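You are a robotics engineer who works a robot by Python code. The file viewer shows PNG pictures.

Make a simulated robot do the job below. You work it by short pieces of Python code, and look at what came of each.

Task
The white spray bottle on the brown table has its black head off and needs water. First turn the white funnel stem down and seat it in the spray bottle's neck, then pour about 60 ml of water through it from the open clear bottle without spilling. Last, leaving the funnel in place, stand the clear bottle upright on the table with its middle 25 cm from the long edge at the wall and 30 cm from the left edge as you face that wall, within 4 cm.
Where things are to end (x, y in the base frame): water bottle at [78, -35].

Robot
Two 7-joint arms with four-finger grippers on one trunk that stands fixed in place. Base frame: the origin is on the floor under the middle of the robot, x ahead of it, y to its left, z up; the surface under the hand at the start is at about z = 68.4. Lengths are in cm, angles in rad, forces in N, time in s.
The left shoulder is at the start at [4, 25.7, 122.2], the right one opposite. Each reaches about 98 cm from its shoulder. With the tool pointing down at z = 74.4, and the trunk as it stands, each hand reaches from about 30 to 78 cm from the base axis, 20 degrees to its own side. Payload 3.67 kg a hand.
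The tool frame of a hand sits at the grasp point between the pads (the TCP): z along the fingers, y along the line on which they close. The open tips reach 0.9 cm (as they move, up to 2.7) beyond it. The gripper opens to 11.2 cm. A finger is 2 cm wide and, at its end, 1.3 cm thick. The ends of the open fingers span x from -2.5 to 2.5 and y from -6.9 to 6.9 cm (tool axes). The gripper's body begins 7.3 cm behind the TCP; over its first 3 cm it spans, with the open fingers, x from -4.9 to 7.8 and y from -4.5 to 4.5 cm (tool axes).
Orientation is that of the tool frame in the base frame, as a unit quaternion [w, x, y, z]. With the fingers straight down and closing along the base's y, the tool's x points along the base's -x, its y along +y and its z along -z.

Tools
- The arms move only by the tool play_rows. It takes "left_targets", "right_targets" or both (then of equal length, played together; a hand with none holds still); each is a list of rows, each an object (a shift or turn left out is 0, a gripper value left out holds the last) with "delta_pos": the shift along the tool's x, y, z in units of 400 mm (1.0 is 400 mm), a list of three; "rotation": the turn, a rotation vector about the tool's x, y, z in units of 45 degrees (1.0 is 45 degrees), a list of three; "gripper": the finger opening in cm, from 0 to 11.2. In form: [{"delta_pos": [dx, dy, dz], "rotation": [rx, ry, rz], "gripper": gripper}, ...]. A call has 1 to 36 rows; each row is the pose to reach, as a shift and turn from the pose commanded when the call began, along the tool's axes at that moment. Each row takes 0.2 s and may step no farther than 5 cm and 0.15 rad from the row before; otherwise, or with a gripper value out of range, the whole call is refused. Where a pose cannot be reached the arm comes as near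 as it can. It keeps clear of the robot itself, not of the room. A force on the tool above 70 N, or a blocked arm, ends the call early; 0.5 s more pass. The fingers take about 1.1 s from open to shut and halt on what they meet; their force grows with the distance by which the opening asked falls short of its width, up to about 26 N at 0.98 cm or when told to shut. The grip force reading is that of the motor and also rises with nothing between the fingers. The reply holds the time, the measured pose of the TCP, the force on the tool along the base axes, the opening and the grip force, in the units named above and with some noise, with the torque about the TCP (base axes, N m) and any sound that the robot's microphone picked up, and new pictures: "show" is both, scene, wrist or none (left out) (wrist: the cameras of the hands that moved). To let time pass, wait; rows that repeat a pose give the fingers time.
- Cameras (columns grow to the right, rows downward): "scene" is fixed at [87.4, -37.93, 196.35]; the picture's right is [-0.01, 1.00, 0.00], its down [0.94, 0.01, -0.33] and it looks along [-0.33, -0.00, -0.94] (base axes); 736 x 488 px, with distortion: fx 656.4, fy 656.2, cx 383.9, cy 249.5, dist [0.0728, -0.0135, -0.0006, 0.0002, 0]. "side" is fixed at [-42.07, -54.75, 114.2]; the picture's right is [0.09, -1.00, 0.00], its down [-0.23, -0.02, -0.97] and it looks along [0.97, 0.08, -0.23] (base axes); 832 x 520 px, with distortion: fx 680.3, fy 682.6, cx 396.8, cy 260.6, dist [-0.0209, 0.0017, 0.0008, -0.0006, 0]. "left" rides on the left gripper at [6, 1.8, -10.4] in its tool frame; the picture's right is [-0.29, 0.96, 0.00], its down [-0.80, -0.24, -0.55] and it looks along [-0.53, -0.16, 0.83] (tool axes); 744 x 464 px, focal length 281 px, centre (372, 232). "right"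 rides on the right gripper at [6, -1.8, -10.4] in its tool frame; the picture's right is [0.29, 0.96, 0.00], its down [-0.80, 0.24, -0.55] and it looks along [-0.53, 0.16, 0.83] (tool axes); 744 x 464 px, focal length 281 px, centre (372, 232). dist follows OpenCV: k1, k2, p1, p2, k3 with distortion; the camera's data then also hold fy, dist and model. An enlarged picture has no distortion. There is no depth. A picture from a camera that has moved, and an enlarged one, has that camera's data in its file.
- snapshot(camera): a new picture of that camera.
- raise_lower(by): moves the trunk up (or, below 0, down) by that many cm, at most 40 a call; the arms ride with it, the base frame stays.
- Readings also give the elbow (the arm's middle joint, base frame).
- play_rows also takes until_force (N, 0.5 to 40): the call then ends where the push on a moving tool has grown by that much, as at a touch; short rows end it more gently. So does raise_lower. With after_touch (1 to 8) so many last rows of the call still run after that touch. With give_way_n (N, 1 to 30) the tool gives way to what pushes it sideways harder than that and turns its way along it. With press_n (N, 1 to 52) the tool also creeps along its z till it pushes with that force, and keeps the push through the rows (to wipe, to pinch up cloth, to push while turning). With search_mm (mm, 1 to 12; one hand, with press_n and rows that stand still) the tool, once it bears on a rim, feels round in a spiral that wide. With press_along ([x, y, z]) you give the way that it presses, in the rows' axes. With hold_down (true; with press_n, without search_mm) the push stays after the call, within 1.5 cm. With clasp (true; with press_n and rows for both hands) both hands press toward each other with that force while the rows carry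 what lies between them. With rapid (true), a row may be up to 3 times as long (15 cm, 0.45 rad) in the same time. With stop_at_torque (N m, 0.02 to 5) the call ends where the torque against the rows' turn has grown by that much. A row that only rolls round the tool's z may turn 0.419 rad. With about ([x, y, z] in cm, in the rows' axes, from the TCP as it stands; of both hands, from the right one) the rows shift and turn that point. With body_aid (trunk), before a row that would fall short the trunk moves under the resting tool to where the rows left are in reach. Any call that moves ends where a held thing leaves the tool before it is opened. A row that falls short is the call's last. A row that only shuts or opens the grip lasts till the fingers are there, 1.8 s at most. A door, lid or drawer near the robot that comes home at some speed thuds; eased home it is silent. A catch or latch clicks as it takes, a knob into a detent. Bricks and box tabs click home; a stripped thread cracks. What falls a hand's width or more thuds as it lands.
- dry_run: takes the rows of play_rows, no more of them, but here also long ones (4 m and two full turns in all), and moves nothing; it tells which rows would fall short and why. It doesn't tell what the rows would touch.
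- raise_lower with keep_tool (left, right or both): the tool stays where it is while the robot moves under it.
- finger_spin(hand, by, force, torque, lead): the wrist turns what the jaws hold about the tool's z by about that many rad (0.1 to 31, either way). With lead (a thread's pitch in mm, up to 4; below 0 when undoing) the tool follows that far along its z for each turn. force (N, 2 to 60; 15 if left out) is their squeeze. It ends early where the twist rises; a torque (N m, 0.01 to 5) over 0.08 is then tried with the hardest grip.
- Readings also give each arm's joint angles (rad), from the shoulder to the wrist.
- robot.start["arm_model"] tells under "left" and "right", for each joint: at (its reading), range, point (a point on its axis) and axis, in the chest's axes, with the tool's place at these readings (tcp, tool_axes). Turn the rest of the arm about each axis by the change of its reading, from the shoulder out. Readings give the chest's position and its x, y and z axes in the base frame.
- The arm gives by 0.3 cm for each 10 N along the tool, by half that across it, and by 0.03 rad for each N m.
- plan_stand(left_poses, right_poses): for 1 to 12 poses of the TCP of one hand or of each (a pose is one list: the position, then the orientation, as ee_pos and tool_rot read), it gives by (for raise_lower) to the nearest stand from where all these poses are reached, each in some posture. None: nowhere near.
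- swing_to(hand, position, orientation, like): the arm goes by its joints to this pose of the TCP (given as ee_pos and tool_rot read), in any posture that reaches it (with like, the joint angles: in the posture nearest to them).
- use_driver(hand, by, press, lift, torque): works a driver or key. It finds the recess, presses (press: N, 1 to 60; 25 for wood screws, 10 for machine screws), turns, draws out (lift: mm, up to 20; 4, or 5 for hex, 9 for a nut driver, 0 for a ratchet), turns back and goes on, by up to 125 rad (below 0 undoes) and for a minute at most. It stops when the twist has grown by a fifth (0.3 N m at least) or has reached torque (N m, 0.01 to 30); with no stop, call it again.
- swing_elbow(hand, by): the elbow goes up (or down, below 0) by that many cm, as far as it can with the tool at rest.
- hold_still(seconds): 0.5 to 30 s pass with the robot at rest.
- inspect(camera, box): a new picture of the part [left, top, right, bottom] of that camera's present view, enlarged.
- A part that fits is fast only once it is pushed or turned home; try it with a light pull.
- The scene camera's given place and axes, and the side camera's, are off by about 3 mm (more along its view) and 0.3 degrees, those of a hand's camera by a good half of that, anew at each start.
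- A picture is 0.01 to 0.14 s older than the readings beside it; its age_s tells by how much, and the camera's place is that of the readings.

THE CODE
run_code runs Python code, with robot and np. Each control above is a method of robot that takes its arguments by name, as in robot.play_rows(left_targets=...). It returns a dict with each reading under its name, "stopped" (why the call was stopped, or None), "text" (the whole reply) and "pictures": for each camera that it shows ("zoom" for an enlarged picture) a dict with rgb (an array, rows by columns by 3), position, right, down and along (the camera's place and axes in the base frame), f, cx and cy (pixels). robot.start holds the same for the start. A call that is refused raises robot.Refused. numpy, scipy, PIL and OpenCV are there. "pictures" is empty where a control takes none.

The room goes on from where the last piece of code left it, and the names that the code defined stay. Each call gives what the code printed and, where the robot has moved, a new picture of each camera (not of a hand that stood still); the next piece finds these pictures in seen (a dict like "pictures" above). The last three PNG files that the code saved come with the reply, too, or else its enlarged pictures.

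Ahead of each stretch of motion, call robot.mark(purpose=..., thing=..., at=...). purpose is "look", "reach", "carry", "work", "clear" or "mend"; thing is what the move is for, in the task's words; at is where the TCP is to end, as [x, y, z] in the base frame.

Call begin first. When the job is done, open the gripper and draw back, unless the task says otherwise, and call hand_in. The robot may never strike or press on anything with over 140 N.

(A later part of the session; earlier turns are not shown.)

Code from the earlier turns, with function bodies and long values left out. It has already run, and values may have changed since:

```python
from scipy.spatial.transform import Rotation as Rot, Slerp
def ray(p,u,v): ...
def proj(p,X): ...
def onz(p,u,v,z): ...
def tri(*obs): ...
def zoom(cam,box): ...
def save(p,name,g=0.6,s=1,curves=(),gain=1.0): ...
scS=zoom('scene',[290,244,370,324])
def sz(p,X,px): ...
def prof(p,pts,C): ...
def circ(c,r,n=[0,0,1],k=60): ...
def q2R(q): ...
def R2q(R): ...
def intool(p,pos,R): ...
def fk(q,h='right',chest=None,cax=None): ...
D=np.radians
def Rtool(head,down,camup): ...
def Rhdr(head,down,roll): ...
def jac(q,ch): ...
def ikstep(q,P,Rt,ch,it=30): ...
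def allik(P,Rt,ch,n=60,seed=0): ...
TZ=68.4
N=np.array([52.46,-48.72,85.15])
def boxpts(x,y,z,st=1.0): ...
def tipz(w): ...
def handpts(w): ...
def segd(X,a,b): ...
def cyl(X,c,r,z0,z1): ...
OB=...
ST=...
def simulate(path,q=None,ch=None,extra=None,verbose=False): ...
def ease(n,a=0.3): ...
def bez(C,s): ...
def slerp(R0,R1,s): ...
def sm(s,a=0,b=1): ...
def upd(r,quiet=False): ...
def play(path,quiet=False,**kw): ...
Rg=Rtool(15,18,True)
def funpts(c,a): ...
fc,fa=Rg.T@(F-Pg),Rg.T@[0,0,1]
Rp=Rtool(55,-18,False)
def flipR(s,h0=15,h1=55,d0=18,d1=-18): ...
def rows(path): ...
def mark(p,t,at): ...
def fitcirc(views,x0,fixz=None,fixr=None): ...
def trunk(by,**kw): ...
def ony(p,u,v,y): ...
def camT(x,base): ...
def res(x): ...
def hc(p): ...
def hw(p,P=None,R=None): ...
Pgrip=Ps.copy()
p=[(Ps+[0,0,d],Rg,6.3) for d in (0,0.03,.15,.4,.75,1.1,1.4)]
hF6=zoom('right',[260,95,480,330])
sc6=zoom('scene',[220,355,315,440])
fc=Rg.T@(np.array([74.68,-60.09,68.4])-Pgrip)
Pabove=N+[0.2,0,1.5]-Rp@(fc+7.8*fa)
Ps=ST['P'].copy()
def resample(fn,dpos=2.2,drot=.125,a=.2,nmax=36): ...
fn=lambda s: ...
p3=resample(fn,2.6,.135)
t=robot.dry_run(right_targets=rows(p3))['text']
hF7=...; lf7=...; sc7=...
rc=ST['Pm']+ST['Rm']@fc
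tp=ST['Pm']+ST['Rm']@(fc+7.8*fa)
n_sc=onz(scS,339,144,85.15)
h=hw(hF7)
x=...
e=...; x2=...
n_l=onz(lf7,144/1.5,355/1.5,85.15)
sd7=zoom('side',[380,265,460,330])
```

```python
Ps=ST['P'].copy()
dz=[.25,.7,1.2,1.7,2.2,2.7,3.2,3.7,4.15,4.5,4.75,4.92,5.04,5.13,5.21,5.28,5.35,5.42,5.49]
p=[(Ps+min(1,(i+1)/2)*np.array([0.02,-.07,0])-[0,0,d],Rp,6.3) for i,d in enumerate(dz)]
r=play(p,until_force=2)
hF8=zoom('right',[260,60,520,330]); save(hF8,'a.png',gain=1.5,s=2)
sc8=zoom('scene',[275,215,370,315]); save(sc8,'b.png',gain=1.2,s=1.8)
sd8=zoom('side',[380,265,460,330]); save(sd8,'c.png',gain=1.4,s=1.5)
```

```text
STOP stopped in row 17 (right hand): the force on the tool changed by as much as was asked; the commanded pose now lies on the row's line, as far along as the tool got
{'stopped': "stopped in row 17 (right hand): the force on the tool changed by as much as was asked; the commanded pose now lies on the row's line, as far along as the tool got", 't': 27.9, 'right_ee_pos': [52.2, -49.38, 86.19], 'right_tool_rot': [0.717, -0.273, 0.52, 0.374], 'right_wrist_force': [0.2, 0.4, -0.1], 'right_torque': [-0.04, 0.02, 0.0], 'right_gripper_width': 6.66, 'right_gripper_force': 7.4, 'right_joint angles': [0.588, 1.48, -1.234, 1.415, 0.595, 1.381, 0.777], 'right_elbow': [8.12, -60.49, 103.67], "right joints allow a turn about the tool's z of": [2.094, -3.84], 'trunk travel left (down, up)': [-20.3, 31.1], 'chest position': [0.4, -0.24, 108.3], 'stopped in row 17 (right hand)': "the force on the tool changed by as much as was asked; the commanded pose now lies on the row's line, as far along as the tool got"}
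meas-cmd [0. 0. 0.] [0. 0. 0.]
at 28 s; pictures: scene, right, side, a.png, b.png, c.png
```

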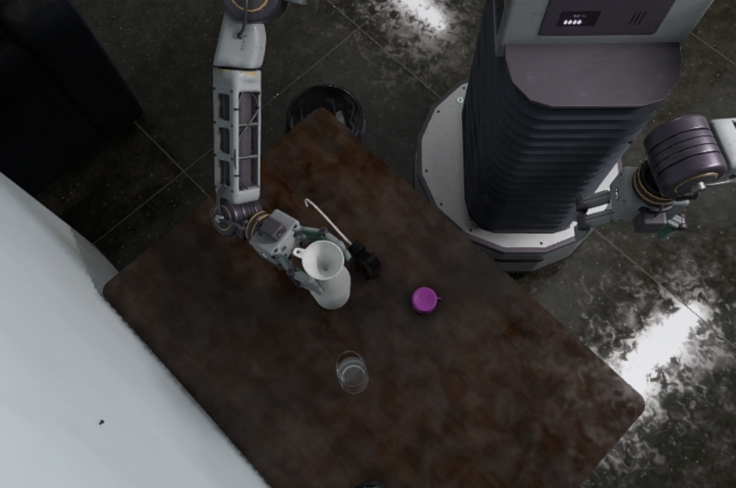

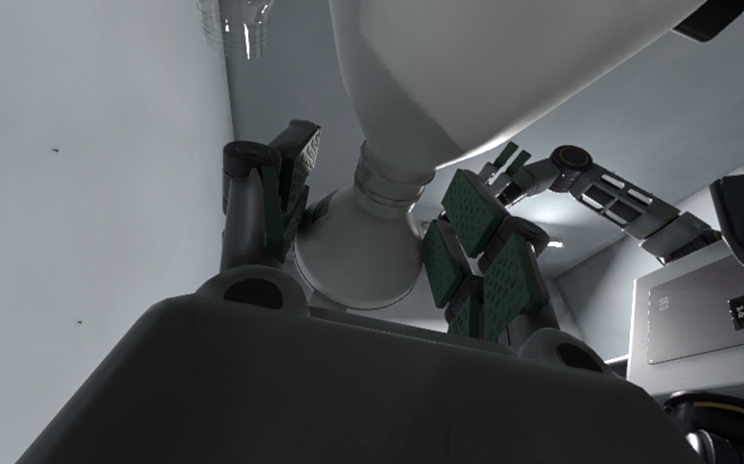

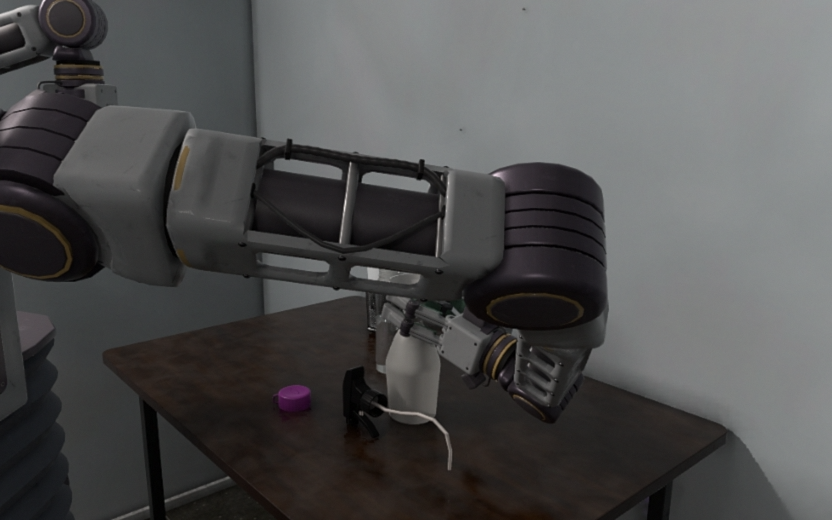

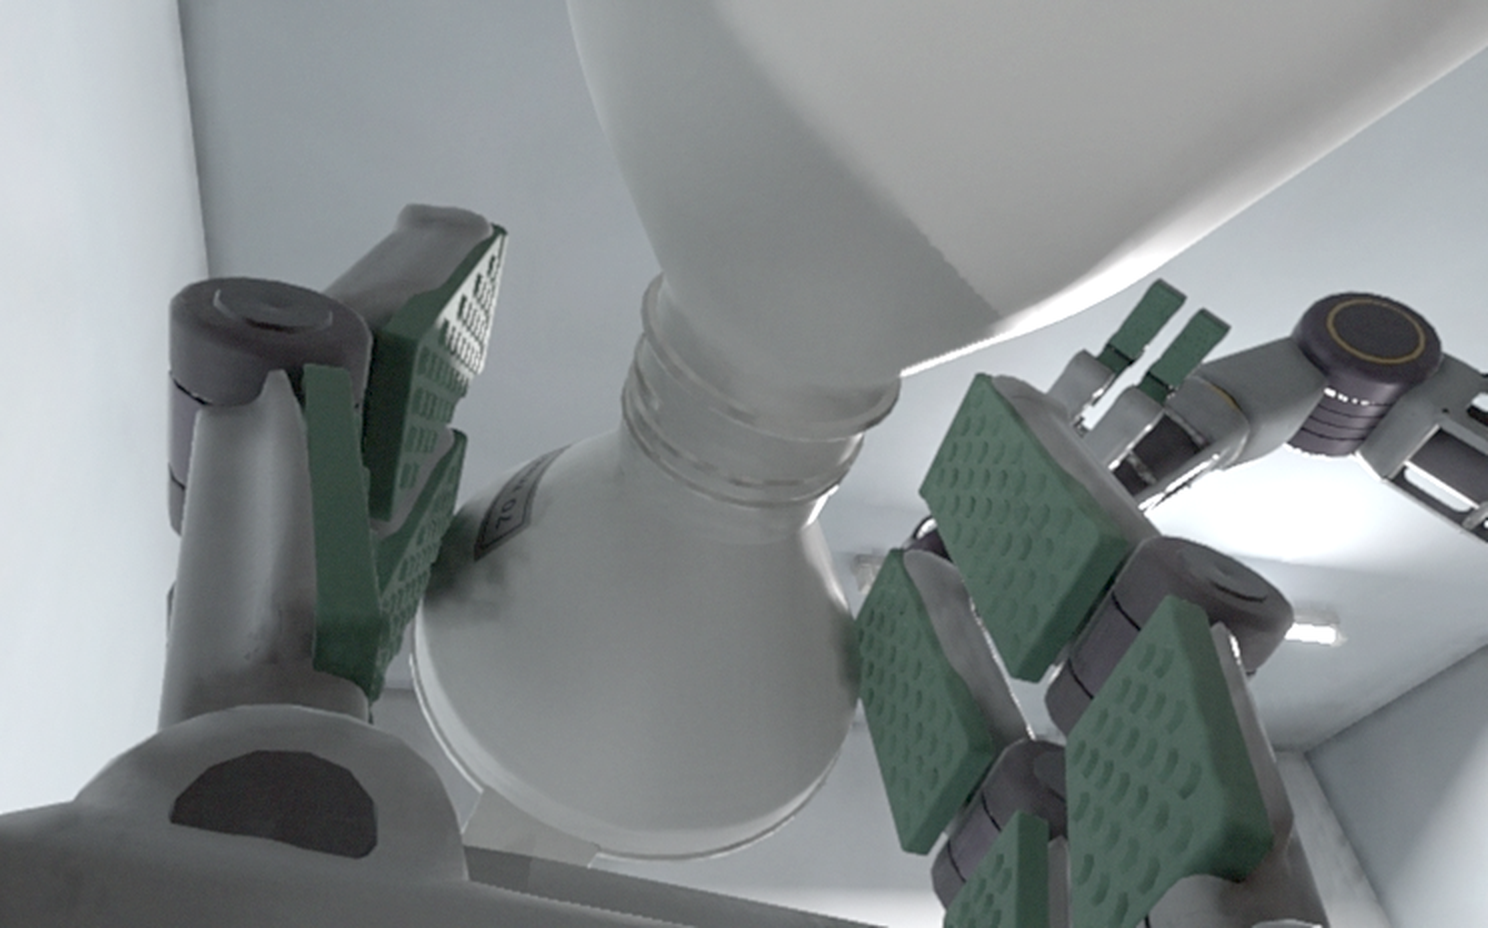

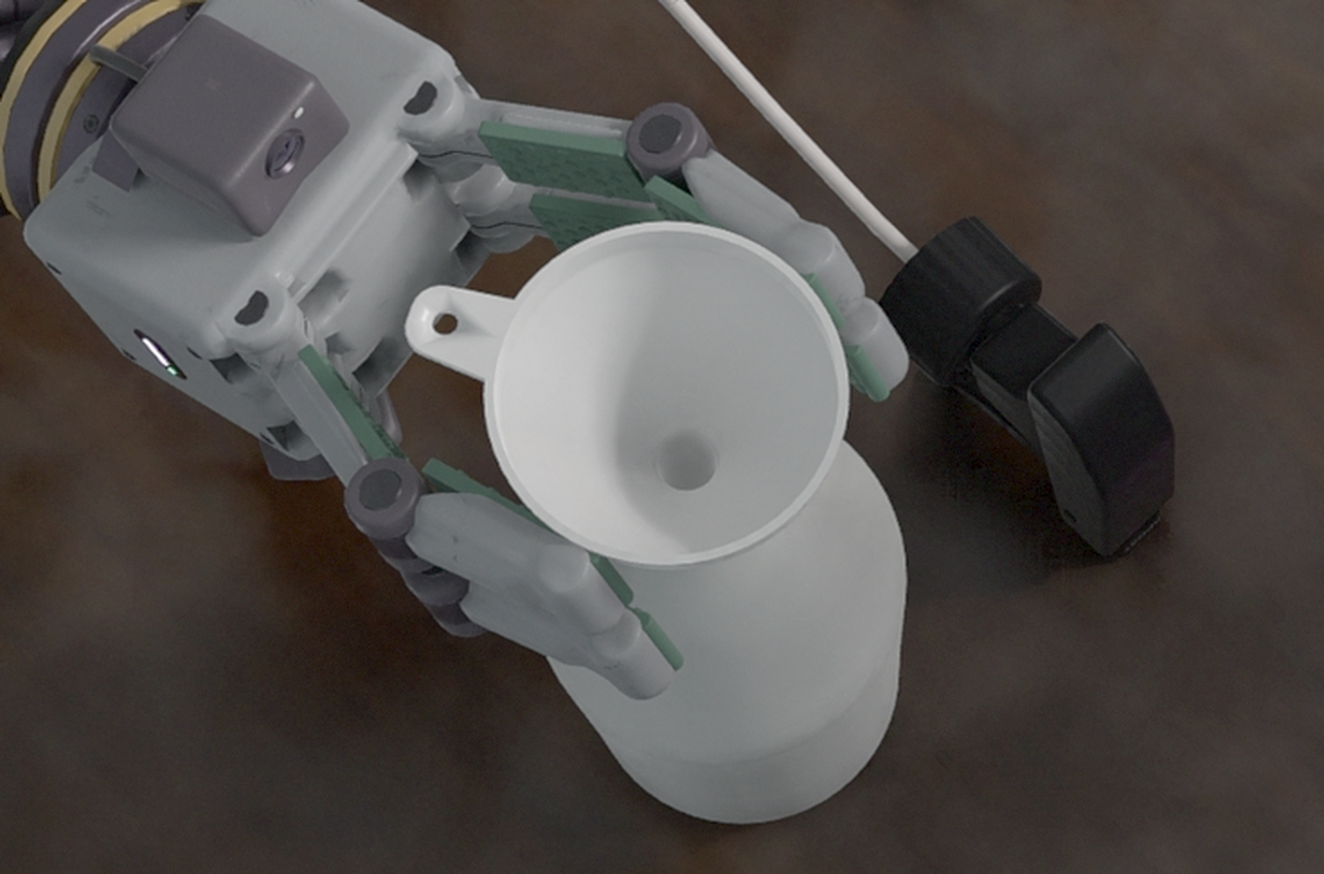

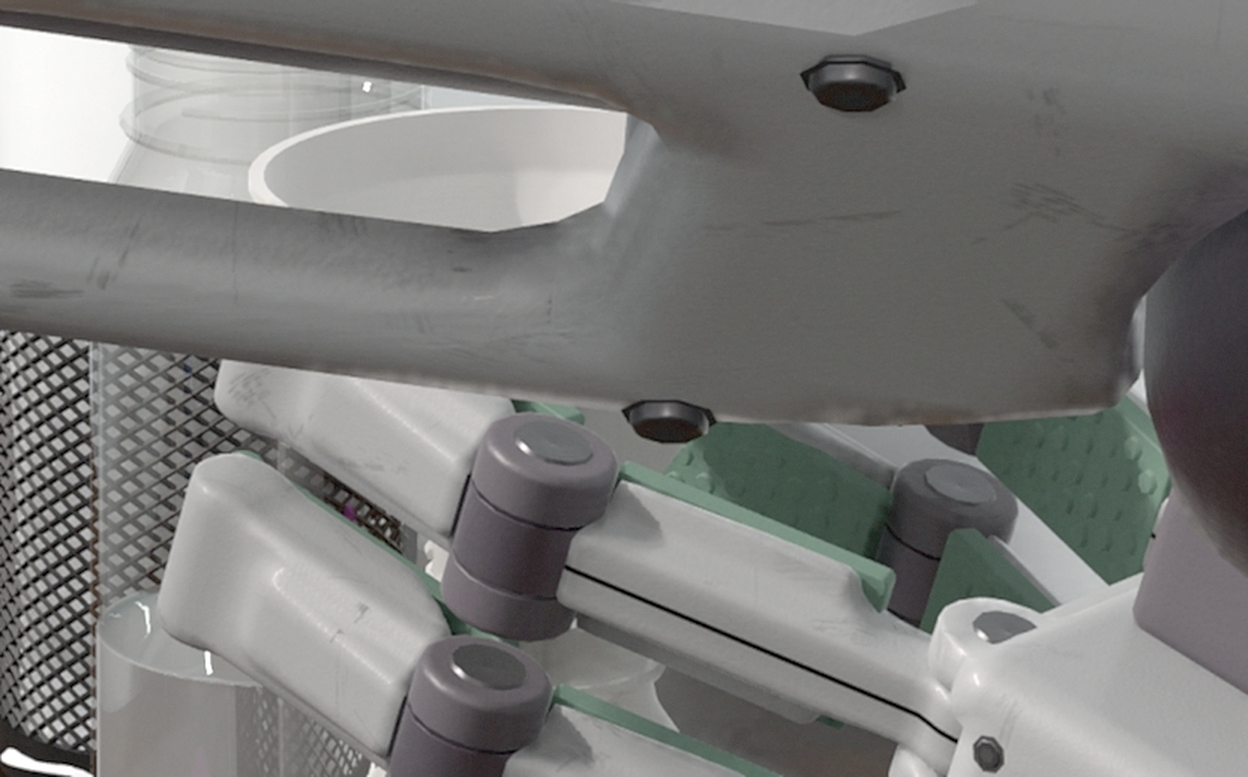

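```python
ST['P']=np.array([52.28,-49.33,86.13]); ST['R']=Rp.copy()
Ps=ST['P'].copy(); h2=np.array([np.cos(D(55)),np.sin(D(55)),0])
tab=onz(sc8,410/1.8,312/1.8,89.2); print('tab tip',tab)
def fun2(X): return np.minimum.reduce([cyl(X,N,3.6,88.2,89.35),cyl(X,N,3.1,87,88.2),cyl(X,N,2.2,85,87),segd(X,N+[0,0,4.1],tab+[0.2,.7,0])-.9])
OB['funnel']=fun2
Pout=Ps-8*h2+[0,0,1.5]
pout=[(Ps,Rp,7.4),(Ps,Rp,8.8)]+[(bez([Ps,Ps-4*h2,Pout],s),Rtool(55-5*sm(s,.4,1),-18+12*sm(s,.3,1),False),min(10,9.6+2*s)) for s in ease(8)]
q5=simulate(pout[1:])
W=np.array([69.85,-43.95,TZ]); GH=8.6
Rw=Rtool(-38,22,False); Pw=W+[0,0,GH]-0.3*Rw[:,2]; h3=np.array([np.cos(D(-38)),np.sin(D(-38)),0])
Pwpre=Pw-6.5*h3+[0,0,4.5]; chH=ST['ch']+[0,0,14]
print(Pw,Pwpre)
for q,el in sorted(allik(Pwpre,Rw,chH,40),key=lambda a:(a[0][5]>0,a[1][2])): print(q,el)
```

```text
tab tip [ 50.654 -54.04   89.2  ]
{'table': (5.69, 0), 'wall': (22.6, 4), 'spray': (2.2, 0), 'water': (10.22, 0), 'holder': (30.83, 0), 'head': (5.84, 1), 'funnel': (0.6, 0)} q [ 0.557  1.691 -1.263  1.467  0.569  1.322  0.824] elbow [  4.152 -60.946 109.891]
[ 69.631 -43.779  77.112] [ 64.509 -39.777  81.612]
[ 0.033  0.061 -0.014  1.682 -0.83  -0.852  0.98 ] [  8.318 -27.767  87.427]
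[ 0.039  0.168 -0.099  1.682 -0.786 -0.922  1.066] [  8.502 -31.25   87.835]
[ 0.039  0.171 -0.102  1.682 -0.785 -0.924  1.068] [  8.511 -31.347  87.852]
[ 0.053  0.265 -0.179  1.681 -0.742 -0.982  1.143] [  8.913 -34.337  88.534]
[ 0.065  0.32  -0.226  1.681 -0.715 -1.015  1.187] [  9.246 -36.035  89.066]
[ 0.1   -0.356  0.334  1.682 -0.935 -0.559  0.614] [ 10.306 -14.422  89.547]
[ 0.119 -0.401  0.379  1.682 -0.937 -0.524  0.564] [ 10.797 -13.04   90.154]
[ 0.119 -0.401  0.379  1.682 -0.937 -0.524  0.564] [ 10.797 -13.04   90.154]
[ 0.217  0.641 -0.573  1.681 -0.524 -1.196  1.468] [ 12.867 -45.285  94.429]
[ 0.295  0.723 -0.703  1.681 -0.46  -1.239  1.554] [ 14.361 -47.364  96.563]
[ 0.4    0.8   -0.861  1.681 -0.39  -1.278  1.646] [ 16.106 -49.177  99.029]
[ 0.845  0.929 -1.451  1.681 -0.173 -1.357  1.923] [ 21.853 -51.915 107.004]
[ 0.067  0.327 -0.233  1.681  2.43   1.02  -1.948] [  9.302 -36.272  89.149]
[ 0.184  0.597 -0.515  1.681  2.587  1.173 -1.715] [ 12.19  -44.121  93.447]
[ 0.239  0.667 -0.612  1.681  2.637  1.21  -1.647] [ 13.315 -45.963  95.067]
at 28 s; pictures: none, as the robot has not moved
```

```python
Pa=Pout+[0,0,14]
def cross(s,Pa=Pa):
    return (bez([Pa,[55,-48,101.5],[60,-37,97],Pwpre+[0,0,5]-2*h3,Pwpre],s),Rtool(50-88*sm(s,0,.85),-6+28*sm(s,0,.5),False),10)
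pc=resample(cross,2.6,.125); print(len(pc))
q6=simulate(pc,q5,chH,verbose=True)
mark('clear','white funnel',Pa)
r=play(pout)
hF9=robot.snapshot(camera='right')['pictures']['right']; save(hF9,'a.png',gain=1.3,s=1.5)
if not r['stopped'] and r['right_gripper_width']>9.5:
    z0=r['chest position'][2]; r=trunk(14)
sc9=zoom('scene',[275,215,370,315]); save(sc9,'b.png',gain=1.2,s=1.8)
sd9=zoom('side',[372,262,460,330]); save(sd9,'c.png',gain=1.4,s=1.5)
```

```text
25
0 [ 47.871 -55.688 101.626] [ 0.559  1.689 -1.261  1.47   0.568  1.315  0.825] 0.0 [  4.196 -60.948 123.83 ]
1 [ 48.329 -55.18  101.606] [ 0.562  1.685 -1.255  1.48   0.566  1.295  0.824] 0.0 [  4.279 -60.952 123.725]
2 [ 49.186 -54.188 101.53 ] [ 0.567  1.684 -1.246  1.508  0.565  1.244  0.819] 0.0 [  4.314 -60.952 123.711]
3 [ 50.32  -52.801 101.345] [ 0.574  1.693 -1.236  1.565  0.574  1.149  0.802] 0.0 [  4.146 -60.94  124.015]
4 [ 51.487 -51.3   101.04 ] [ 0.58   1.713 -1.229  1.642  0.6    1.019  0.773] 0.0 [  3.772 -60.908 124.612]
5 [ 52.53  -49.912 100.657] [ 0.589  1.734 -1.224  1.725  0.643  0.875  0.732] 0.0 [  3.341 -60.857 125.251]
6 [ 53.459 -48.648 100.214] [ 0.604  1.751 -1.224  1.806  0.709  0.725  0.675] 0.0 [  2.956 -60.805 125.744]
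7 [ 54.308 -47.483  99.717] [ 0.63   1.76  -1.231  1.883  0.811  0.573  0.586] 0.0 [  2.668 -60.776 125.951]
8 [ 55.099 -46.4    99.166] [ 0.683  1.757 -1.26   1.953  0.982  0.423  0.431] 0.0 [  2.496 -60.791 125.723]
9 [ 55.846 -45.387  98.558] [ 0.787  1.74  -1.335  2.014  1.321  0.289  0.106] 0.0 [  2.462 -60.857 124.92 ]
10 [ 56.56  -44.438  97.891] [ 0.85   1.713 -1.377  2.066  1.983  0.244 -0.533] 0.0 [  2.967 -60.925 124.066]
11 [ 57.251 -43.547  97.157] [ 0.745  1.676 -1.264  2.105  2.536  0.33  -1.045] 0.0 [  4.221 -60.959 123.515]
12 [ 57.923 -42.715  96.35 ] [ 0.695  1.622 -1.203  2.13   2.814  0.468 -1.293] 0.0 [  5.6   -60.939 122.205]
13 [ 58.582 -41.945  95.464] [ 0.699  1.553 -1.199  2.142  2.862  0.626 -1.396] 0.0819 [  7.184 -60.769 120.35 ]
14 [ 59.227 -41.246  94.496] [ 0.739  1.473 -1.239  2.139  2.862  0.788 -1.42 ] 0.1275 [  9.061 -60.366 118.316]
15 [ 59.859 -40.627  93.442] [ 0.738  1.387 -1.241  2.119  2.862  0.942 -1.423] 0.1467 [ 11.057 -59.678 116.115]
16 [ 60.485 -40.091  92.284] [ 0.648  1.287 -1.144  2.085  2.862  1.079 -1.445] 0.1488 [ 12.663 -58.604 113.127]
17 [ 61.114 -39.646  90.995] [ 0.475  1.154 -0.945  2.033  2.862  1.188 -1.513] 0.1093 [ 13.264 -56.783 108.551]
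18 [ 61.762 -39.308  89.527] [ 0.373  1.01  -0.813  1.968  2.862  1.27  -1.576] 0.0308 [ 13.561 -54.221 103.986]
19 [ 62.454 -39.108  87.786] [ 0.389  0.921 -0.825  1.892  2.841  1.336 -1.565] 0.0 [ 14.756 -52.221 101.788]
20 [ 63.201 -39.116  85.698] [ 0.402  0.856 -0.841  1.811  2.803  1.354 -1.542] 0.0 [ 15.63  -50.653 100.355]
21 [ 63.833 -39.333  83.771] [ 0.404  0.829 -0.855  1.751  2.779  1.322 -1.519] 0.0 [ 15.913 -49.949  99.729]
22 [ 64.234 -39.573  82.492] [ 0.405  0.813 -0.863  1.71   2.764  1.298 -1.503] 0.0 [ 16.074 -49.529  99.372]
23 [ 64.432 -39.718  81.857] [ 0.405  0.806 -0.867  1.689  2.757  1.285 -1.495] 0.0 [ 16.156 -49.323  99.204]
24 [ 64.509 -39.777  81.612] [ 0.406  0.803 -0.868  1.681  2.754  1.28  -1.492] 0.0 [ 16.188 -49.244  99.14 ]
{'table': (8.81, 24), 'wall': (23.15, 0), 'spray': (3.69, 24), 'water': (3.97, 24), 'holder': (18.02, 24), 'head': (4.25, 24), 'funnel': (1.15, 17)} q [ 0.406  0.803 -0.868  1.681  2.754  1.28  -1.492] elbow [ 16.188 -49.244  99.14 ]
{'stopped': None, 't': 30.7, 'right_ee_pos': [47.71, -55.87, 87.73], 'right_tool_rot': [0.673, -0.282, 0.606, 0.316], 'right_wrist_force': [-0.1, -0.8, -0.8], 'right_torque': [0.0, -0.01, 0.01], 'right_gripper_width': 9.87, 'right_gripper_force': 0.0, 'right_joint angles': [0.545, 1.712, -1.255, 1.487, 0.578, 1.325, 0.82], 'right_elbow': [4.08, -60.78, 110.58], "right joints allow a turn about the tool's z of": [2.094, -3.84], 'trunk travel left (down, up)': [-20.3, 31.1], 'chest position': [0.37, -0.26, 108.3]}
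meas-cmd [0.019 0.013 0.1  ] [0.003 0.002 0.002]
{'stopped': None, 't': 33.0, 'right_ee_pos': [47.68, -55.8, 101.43], 'right_tool_rot': [0.673, -0.282, 0.606, 0.317], 'right_wrist_force': [0.7, -0.2, -0.9], 'right_torque': [0.02, 0.0, 0.01], 'right_gripper_width': 9.87, 'right_gripper_force': 0.0, 'right_joint angles': [0.55, 1.71, -1.264, 1.491, 0.578, 1.325, 0.817], 'right_elbow': [3.91, -61.04, 124.49], 'trunk travel left (down, up)': [-34.3, 17.1], 'chest position': [0.5, -0.22, 122.08]}
meas-cmd [-0.011  0.083 -0.2  ] [0.005 0.002 0.004]
at 33 s; pictures: scene, right, left, side, a.png, b.png, c.png
```

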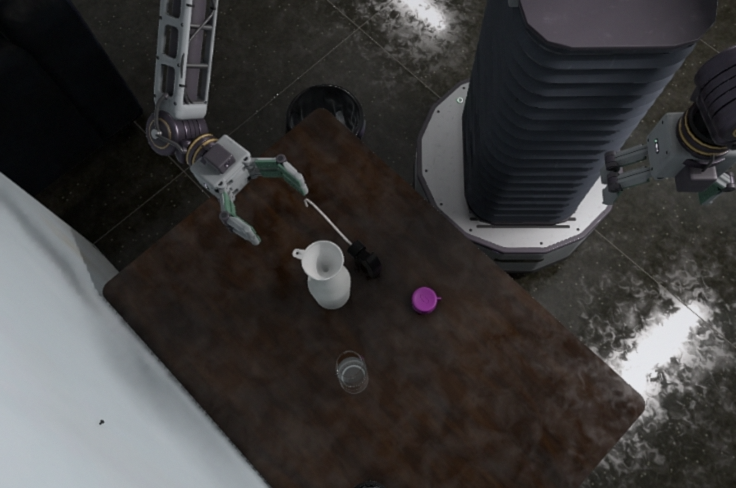

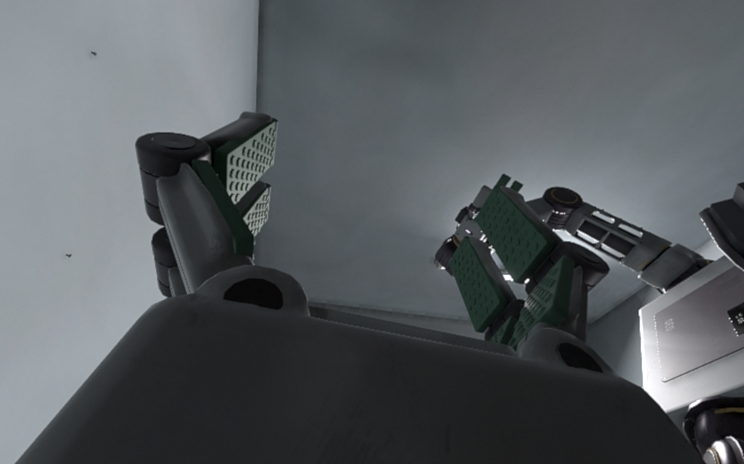

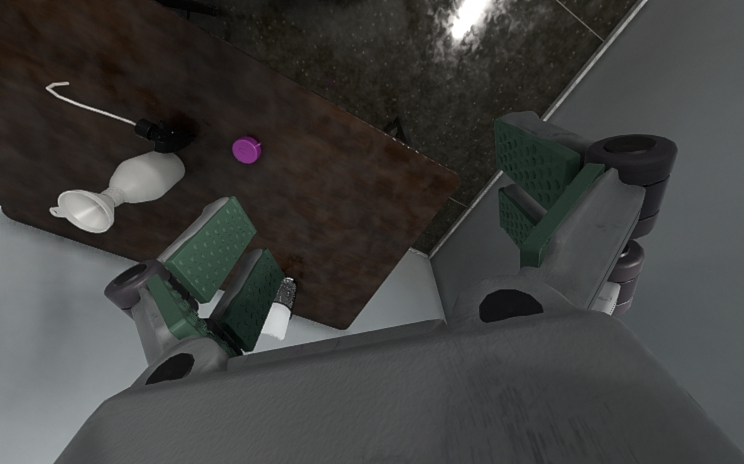

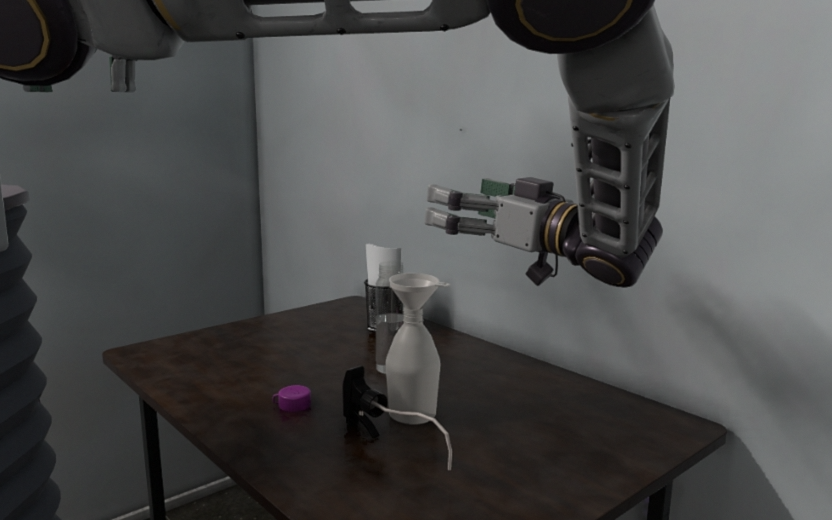

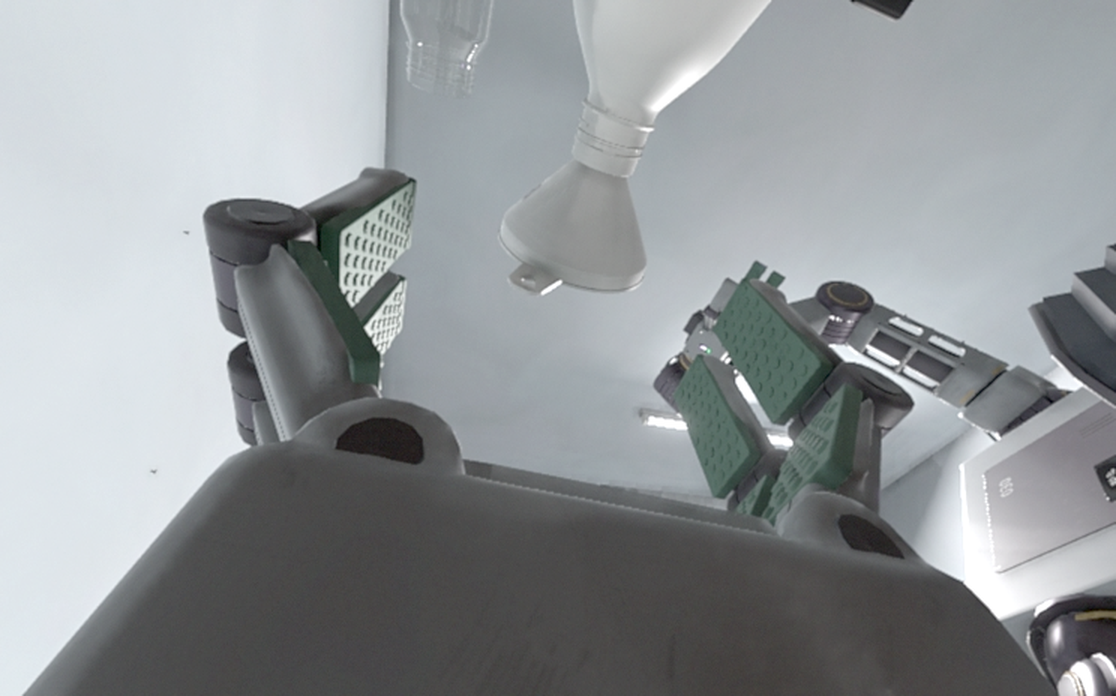

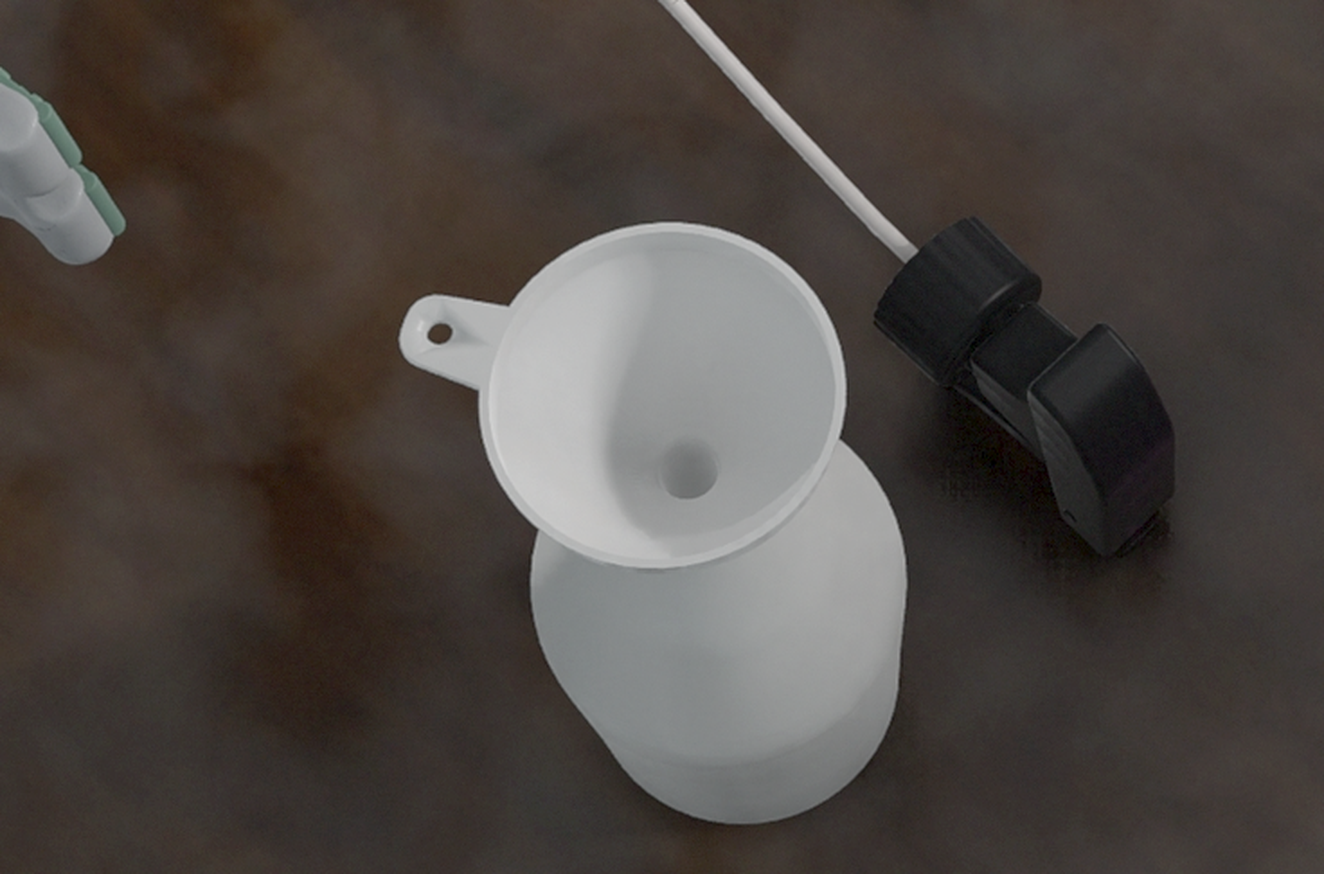

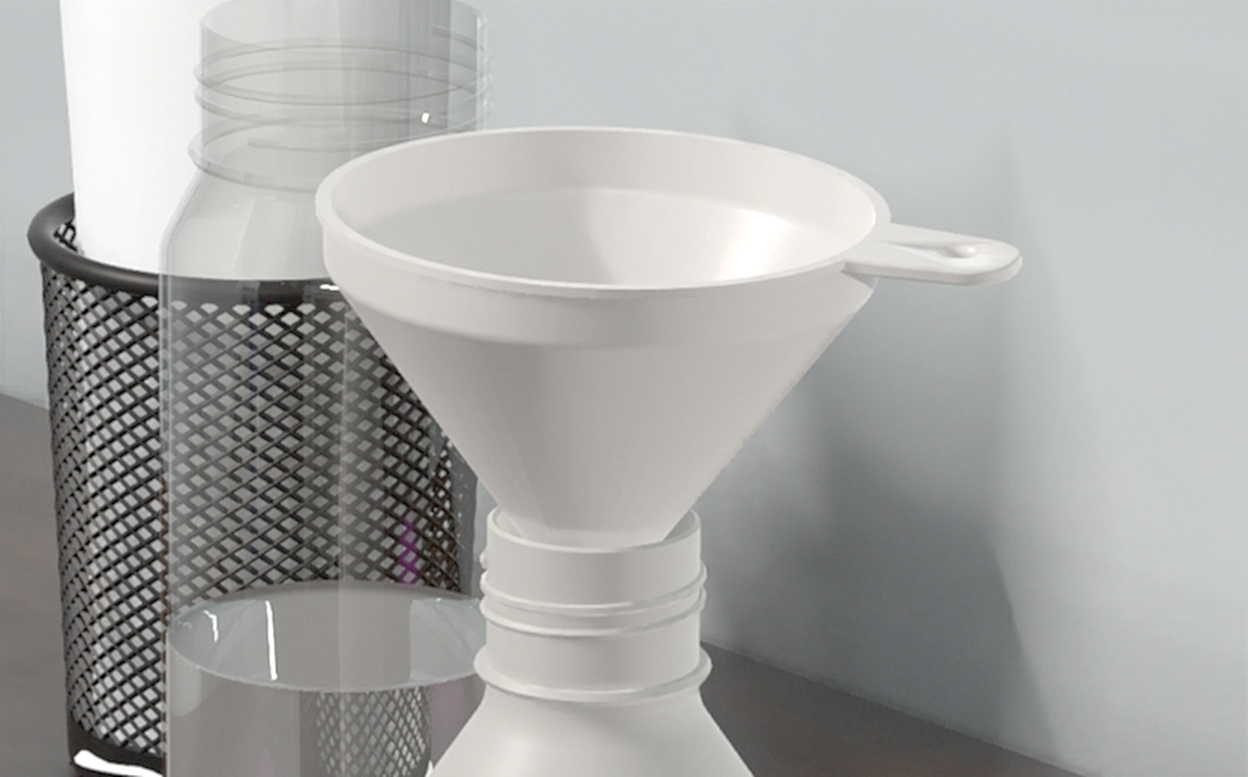

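```python
ST['P']=np.array([47.69,-55.87,101.4]); Pa=ST['P'].copy(); Ra=ST['R'].copy()
import io,contextlib
def cross2(s,bump):
    return (bez([Pa,[54,-48,101.5],[59,-36,100],Pwpre+[0,0,7]-2.5*h3,Pwpre],s),Rtool(50-88*sm(s,0,.8),-6+28*sm(s,0,.4)+bump*sm(s,0,.4)*(1-sm(s,.45,.95)),False),10)
for bump in (10,12,14,15,16,17,18,20,22):
    pc=resample(lambda s:cross2(s,bump),2.6,.125); 
    f=io.StringIO()
    with contextlib.redirect_stdout(f): simulate(pc)
    print(bump,len(pc),f.getvalue().splitlines()[-1])
# joint-space alternative
Phi=Pwpre+[0,0,12]-1.5*h3
qh,e,pts=ikstep([0.8,1.3,-1.4,1.9,0.1,-1.3,1.6],Phi,Rw,ST['ch']); print(Phi,qh,e,pts[3])
for s in np.linspace(0,1,11):
    q=ST['q']*(1-s)+qh*s; P,R,pts,_=fk(q,chest=ST['ch']); X=handpts(10)@R.T+P; A=np.linspace(pts[3],pts[5],30)
    print(round(s,1),P,R[:,2],{k:round(float(min(f(X).min(),f(A).min()-5.2)),1) for k,f in OB.items() if k in('funnel','water','wall')})
```

```text
10 28 {'table': (8.81, 27), 'wall': (23.18, 0), 'spray': (3.69, 27), 'water': (3.97, 27), 'holder': (18.02, 27), 'head': (4.25, 27), 'funnel': (2.54, 20)} q [ 0.717  0.918 -1.285  1.69  -0.227 -1.346  1.849] elbow [ 20.362 -51.697 104.805]
12 28 {'table': (8.81, 27), 'wall': (23.18, 0), 'spray': (3.69, 27), 'water': (3.97, 27), 'holder': (18.02, 27), 'head': (4.25, 27), 'funnel': (2.56, 20)} q [ 0.456  0.835 -0.939  1.69  -0.355 -1.298  1.686] elbow [ 16.986 -49.967 100.092]
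14 28 {'table': (8.81, 27), 'wall': (23.18, 0), 'spray': (3.69, 27), 'water': (3.97, 27), 'holder': (18.02, 27), 'head': (4.25, 27), 'funnel': (2.58, 20)} q [ 0.282  0.717 -0.684  1.69  -0.465 -1.237  1.54 ] elbow [ 14.192 -47.219  96.132]
15 28 {'table': (8.81, 27), 'wall': (23.18, 0), 'spray': (3.69, 27), 'water': (3.97, 27), 'holder': (18.02, 27), 'head': (4.25, 27), 'funnel': (2.6, 20)} q [ 0.243  0.678 -0.621  1.69  -0.496 -1.217  1.499] elbow [ 13.464 -46.241  95.087]
16 28 {'table': (8.81, 27), 'wall': (23.18, 0), 'spray': (3.69, 27), 'water': (3.97, 27), 'holder': (18.02, 27), 'head': (4.25, 27), 'funnel': (2.61, 20)} q [-1.152  2.566  0.356  1.74   0.402 -1.286  2.68 ] elbow [ 32.761 -43.857 131.641]
17 29 {'table': (8.81, 28), 'wall': (23.18, 0), 'spray': (3.69, 28), 'water': (3.97, 28), 'holder': (18.02, 28), 'head': (4.25, 28), 'funnel': (2.68, 21)} q [-1.152  2.566  0.356  1.74   0.402 -1.286  2.68 ] elbow [ 32.761 -43.857 131.641]
18 29 {'table': (8.81, 28), 'wall': (23.18, 0), 'spray': (3.69, 28), 'water': (3.97, 28), 'holder': (18.02, 28), 'head': (4.25, 28), 'funnel': (2.69, 19)} q [-1.152  2.566  0.356  1.74   0.402 -1.286  2.68 ] elbow [ 32.761 -43.857 131.641]
20 29 {'table': (8.81, 28), 'wall': (23.18, 0), 'spray': (3.69, 28), 'water': (3.97, 28), 'holder': (18.02, 28), 'head': (4.25, 28), 'funnel': (2.67, 19)} q [-1.152  2.566  0.356  1.74   0.402 -1.286  2.68 ] elbow [ 32.761 -43.857 131.641]
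22 29 {'table': (8.81, 28), 'wall': (23.18, 0), 'spray': (3.69, 28), 'water': (3.97, 28), 'holder': (18.02, 28), 'head': (4.25, 28), 'funnel': (2.64, 19)} q [-1.152  2.566  0.356  1.74   0.402 -1.286  2.68 ] elbow [ 32.761 -43.857 131.641]
[ 63.327 -38.853  93.612] [ 0.91   1.057 -1.316  1.951 -0.042 -1.487  1.736] 1.3579210313010954e-05 [ 20.324 -54.733 110.531]
0.0 [ 47.249 -55.528 101.753] [0.636 0.764 0.107] {'wall': 23.7, 'water': 22.6, 'funnel': 10.2}
0.1 [ 51.429 -52.695  96.483] [ 0.708  0.705 -0.047] {'wall': 22.9, 'water': 16.2, 'funnel': 5.1}
0.2 [ 54.927 -50.059  91.805] [ 0.756  0.624 -0.198] {'wall': 22.4, 'water': 11.8, 'funnel': 0.7}
0.3 [ 57.833 -47.731  87.972] [ 0.785  0.522 -0.335] {'wall': 22.3, 'water': 7.8, 'funnel': -0.5}
0.4 [ 60.238 -45.768  85.193] [ 0.802  0.396 -0.446] {'wall': 22.1, 'water': 5.3, 'funnel': -0.9}
0.5 [ 62.201 -44.172  83.621] [ 0.813  0.25  -0.525] {'wall': 21.9, 'water': 3.5, 'funnel': -1.0}
0.6 [ 63.725 -42.889  83.34 ] [ 0.82   0.089 -0.566] {'wall': 22.1, 'water': 2.4, 'funnel': -0.8}
0.7 [ 64.742 -41.825  84.346] [ 0.82  -0.081 -0.567] {'wall': 22.6, 'water': 1.7, 'funnel': 0.1}
0.8 [ 65.123 -40.868  86.542] [ 0.809 -0.253 -0.53 ] {'wall': 23.8, 'water': 1.8, 'funnel': 3.0}
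0.9 [ 64.704 -39.909  89.728] [ 0.782 -0.418 -0.463] {'wall': 25.7, 'water': 4.0, 'funnel': 2.9}
1.0 [ 63.326 -38.854  93.613] [ 0.731 -0.571 -0.375] {'wall': 28.7, 'water': 7.3, 'funnel': 4.7}
at 33 s; pictures: none, as the robot has not moved
```

```python
HW=-44
Rw=Rtool(HW,22,False); Pw=W+[0,0,GH]-0.3*Rw[:,2]; h3=np.array([np.cos(D(HW)),np.sin(D(HW)),0]); Pwpre=Pw-5.5*h3+[0,0,4]
def cross2(s,bump):
    return (bez([Pa,[54,-48,102],[60,-36,101],Pwpre+[0,0,8]-3.5*h3,Pwpre],s),Rtool(50+(HW-50)*sm(s,0,.8),-6+28*sm(s,0,.35)+bump*sm(s,0,.35)*(1-sm(s,.45,.95)),False),10-1.5*sm(s,.2,.7))
for bump in (4,6,8,9,10,11,12,14):
    q=ST['q'];Q=[]
    for s in np.linspace(0,1,121):
        P,R,w=cross2(s,bump);q,e,pts=ikstep(q,P,R,ST['ch']);Q.append(q)
    Q=np.array(Q);i=np.argmin(abs(Q[:,5]))
    pc=resample(lambda s:cross2(s,bump),2.6,.125)
    print(bump,'min q6 at',i/120,Q[i],'end',Q[-1],'travel',np.abs(np.diff(Q,axis=0)).sum().round(2),robot.dry_run(right_targets=rows(pc))['text'])
```

```text
4 min q6 at 0.30833333333333335 [ 0.812  1.815 -1.237  2.094  0.718  0.009  0.792] end [ 1.177  0.837 -1.858  1.595  0.049 -1.441  2.12 ] travel 10.09 every row is in reach
6 min q6 at 0.30833333333333335 [ 0.623  1.837 -1.06   2.095  0.586  0.005  0.967] end [ 0.886  0.856 -1.471  1.595 -0.118 -1.435  1.947] travel 8.77 every row is in reach
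8 min q6 at 0.30833333333333335 [ 0.458  1.867 -0.907  2.095  0.49   0.005  1.107] end [ 0.655  0.815 -1.161  1.595 -0.254 -1.409  1.806] travel 8.49 every row is in reach
9 min q6 at 0.30833333333333335 [ 0.387  1.885 -0.843  2.095  0.452  0.006  1.167] end [ 0.566  0.783 -1.036  1.595 -0.312 -1.391  1.745] travel 8.63 every row is in reach
10 min q6 at 0.30833333333333335 [ 0.322  1.905 -0.785  2.094  0.419  0.008  1.222] end [ 0.491  0.747 -0.929  1.595 -0.365 -1.372  1.69 ] travel 8.89 every row is in reach
11 min q6 at 0.30833333333333335 [ 0.265  1.925 -0.734  2.093  0.391  0.01   1.273] end [ 0.43   0.71  -0.837  1.595 -0.413 -1.352  1.64 ] travel 9.31 every row is in reach
12 min q6 at 0.30833333333333335 [ 0.213  1.947 -0.689  2.092  0.367  0.012  1.32 ] end [ 0.38   0.672 -0.758  1.595 -0.455 -1.332  1.596] travel 10.13 every row is in reach
14 min q6 at 0.31666666666666665 [ 0.096  1.997 -0.584  2.1    0.339 -0.017  1.419] end [-1.152  2.566  0.399  1.671  0.521 -1.312  2.663] travel 11.85 right hand would fall short: row 24, 25, 26, 27, 28, 29, 30 (row 24: joint 1, 2 at its end (1 is at the shoulder); short by 1.0 cm and 0.017 rad; another posture of the arm reaches the last pose; with body_aid the robot looks for a place from which the rows are in reach)
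at 33 s; pictures: scene, side
```

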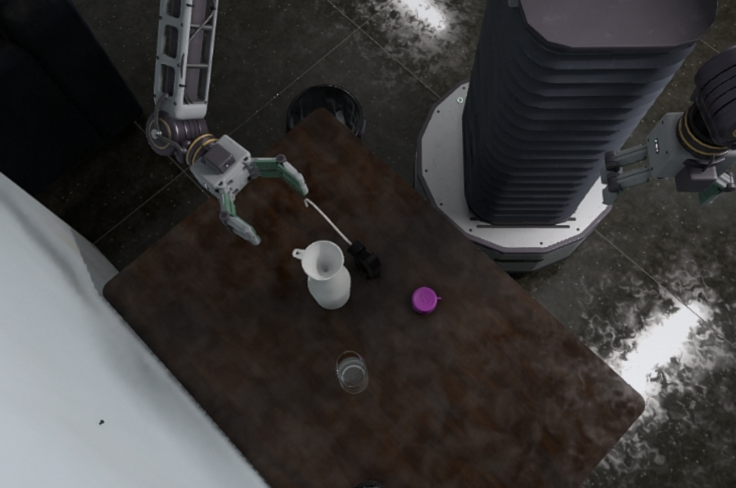

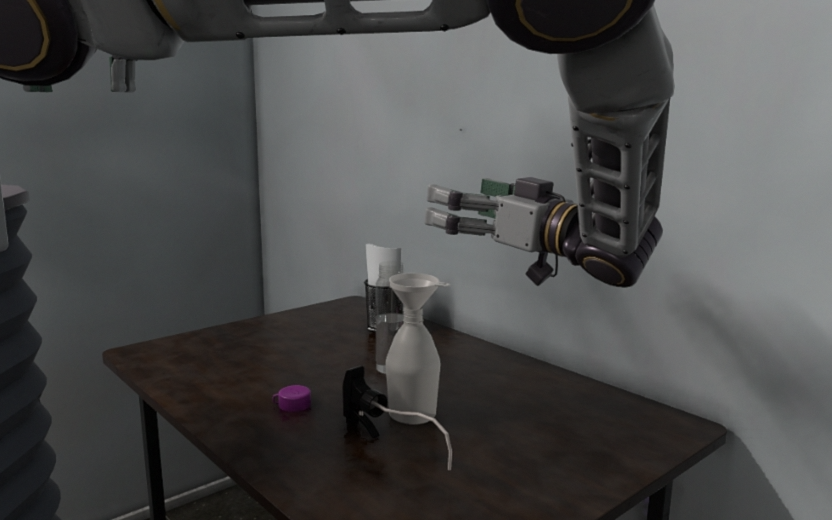

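```python
OB['cap']=lambda X:cyl(X,[54,-30.6],3,TZ,71)
pc=resample(lambda s:cross2(s,7),2.6,.125); print(len(pc))
q6=simulate(pc)
pin=[(bez([Pwpre,Pw-2.5*h3+[0,0,.8],Pw],s),Rw,8.5-1.2*sm(s,.5,1)) for s in ease(7)]
q7=simulate(pin,q6)
BPROF=[(0,2.6),(.4,2.71)]+[(h,2.71) for h in np.arange(1,15.5,.7)]+[(15.6,2.69),(16.2,2.51),(16.9,2.3),(17.1,2.3),(17.9,2.25),(18.5,2.25),(19.12,2.12)]
def botpts(c,a): return np.vstack([circ(c+h*np.array(a),r_,a,24) for h,r_ in BPROF])
bc,ba=Rw.T@(W-Pw),Rw.T@[0,0,1]
Rx=lambda a:Rot.from_rotvec([D(a),0,0]).as_matrix(); Rz=lambda a:Rot.from_rotvec([0,0,D(a)]).as_matrix()
LIP=np.array([52.65,-47.9,90.7]); TW=0
def pourpose(phi,lip=None,tw=None):
    lip=LIP if lip is None else lip; tw=TW if tw is None else tw
    R=Rx(phi)@Rz(tw)@Rw; base=lip-Rx(phi)@[0,-2.1,19.12]; return base-R@bc,R
obw=OB.pop('water')
for tw in (0,-15,-30):
    Pe,Re=pourpose(66,LIP+[0,0.3,1.2],tw)
    fn=lambda s:(bez([Pw,Pw+[0,0,9],[60,-36,91],Pe],s),Rx(66*sm(s,.2,1.0))@Rz(tw*sm(s,.1,1))@Rw,5.3)
    pl_=resample(fn,2,.1); print(tw,len(pl_),Pe,Re[:,2])
    q8=simulate(pl_,q7,extra=botpts(bc,ba))
    pp=[(*pourpose(66+18*s,LIP+np.array([0,.3,1.2])*(1-sm(s,0,.7)),tw),5.3) for s in np.linspace(0,1,10)]
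    q9=simulate(pp,q8,extra=botpts(bc,ba))
T=np.array([78,-35,TZ]); Rt_=Rz(10)@Rw
simulate([(T-Rt_@bc,Rt_,9)],q7,extra=botpts(bc,ba))
OB['water']=obw
```

```text
29
{'table': (8.31, 28), 'wall': (23.18, 0), 'spray': (5.19, 28), 'water': (2.46, 28), 'holder': (16.43, 28), 'head': (5.86, 28), 'funnel': (3.94, 20), 'cap': (5.75, 28)} q [ 0.849  0.853 -1.423  1.595 -0.139 -1.432  1.925] elbow [ 23.522 -50.018 105.649]
{'table': (4.31, 6), 'wall': (20.62, 6), 'spray': (5.03, 1), 'water': (0.9, 6), 'holder': (12.62, 6), 'head': (5.52, 3), 'funnel': (6.46, 0), 'cap': (3.9, 4)} q [ 0.852  0.777 -1.43   1.345 -0.154 -1.261  1.958] elbow [ 24.889 -48.009 104.516]
0 23 [ 52.45  -37.159  89.762] [ 0.667  0.08  -0.741]
{'table': (0.21, 0), 'wall': (20.35, 0), 'spray': (5.49, 22), 'holder': (13.22, 0), 'head': (5.76, 0), 'funnel': (0.76, 22), 'cap': (4.16, 0)} q [ 0.718  1.559 -1.16   2.216  0.656 -0.682  2.333] elbow [  7.243 -60.771 120.457]
{'table': (15.27, 0), 'wall': (31.5, 9), 'spray': (5.05, 6), 'holder': (30.51, 0), 'head': (8.56, 0), 'funnel': (0.35, 6), 'cap': (12.67, 0)} q [ 0.711  1.654 -1.151  2.162  1.094 -0.367  2.144] elbow [  5.047 -60.934 123.009]
-15 24 [ 52.507 -37.141  89.803] [ 0.478  0.019 -0.878]
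{'table': (0.2, 0), 'wall': (20.34, 0), 'spray': (5.49, 23), 'holder': (13.22, 0), 'head': (5.76, 0), 'funnel': (0.76, 23), 'cap': (4.15, 0)} q [ 0.718  1.446 -1.024  2.146  0.969 -0.995  2.189] elbow [  9.989 -60.191 117.909]
{'table': (15.27, 0), 'wall': (31.5, 9), 'spray': (5.05, 6), 'holder': (30.34, 0), 'head': (8.66, 0), 'funnel': (0.35, 6), 'cap': (12.67, 0)} q [ 0.706  1.564 -1.008  2.085  1.418 -0.719  1.974] elbow [  7.277 -60.791 121.026]
-30 24 [ 52.573 -37.129  89.83 ] [ 0.256 -0.02  -0.967]
{'table': (0.21, 0), 'wall': (20.34, 0), 'spray': (5.49, 23), 'holder': (13.22, 0), 'head': (5.76, 0), 'funnel': (0.76, 23), 'cap': (4.16, 0)} q [ 0.695  1.284 -0.878  2.02   1.124 -1.333  2.147] elbow [ 13.51  -58.672 114.02 ]
{'table': (15.27, 0), 'wall': (31.5, 9), 'spray': (5.05, 6), 'holder': (30.56, 0), 'head': (9.08, 0), 'funnel': (0.35, 6), 'cap': (12.67, 0)} q [ 0.634  1.405 -0.803  1.958  1.521 -1.106  1.969] elbow [ 10.637 -59.946 116.986]
{'table': (0.0, 0), 'wall': (20.63, 0), 'spray': (13.64, 0), 'holder': (8.13, 0), 'head': (12.32, 0), 'funnel': (10.05, 0), 'cap': (6.85, 0)} q [ 0.93   0.545 -1.451  1.09  -0.181 -1.086  1.88 ] elbow [ 29.692 -41.128 103.501]
at 33 s; pictures: none, as the robot has not moved
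```

```python
t=robot.dry_run(right_targets=rows(pc))['text']; print(t)
assert t.startswith('every')
mark('reach','open clear bottle',Pw)
r=play(pc)
hW2=robot.snapshot(camera='right')['pictures']['right']; save(hW2,'a.png',gain=1.6,s=2)
sc10=zoom('scene',[310,300,430,405]); save(sc10,'b.png',gain=1.7,s=1.8)
```

```text
every row is in reach
{'stopped': None, 't': 39.2, 'right_ee_pos': [65.58, -39.9, 81.27], 'right_tool_rot': [0.518, 0.309, 0.77, -0.209], 'right_wrist_force': [-0.4, 0.8, 0.2], 'right_torque': [-0.02, 0.01, -0.01], 'right_gripper_width': 8.59, 'right_gripper_force': 0.1, 'right_joint angles': [0.724, 0.848, -1.253, 1.625, -0.209, -1.431, 1.845], 'right_elbow': [21.67, -49.76, 103.67], "right joints allow a turn about the tool's z of": [1.92, -5.411], 'trunk travel left (down, up)': [-34.3, 17.1], 'chest position': [0.63, -0.13, 121.97]}
meas-cmd [-0.114  0.036  0.158] [-0.     0.002  0.004]
at 39 s; pictures: scene, right, side, a.png, b.png
```

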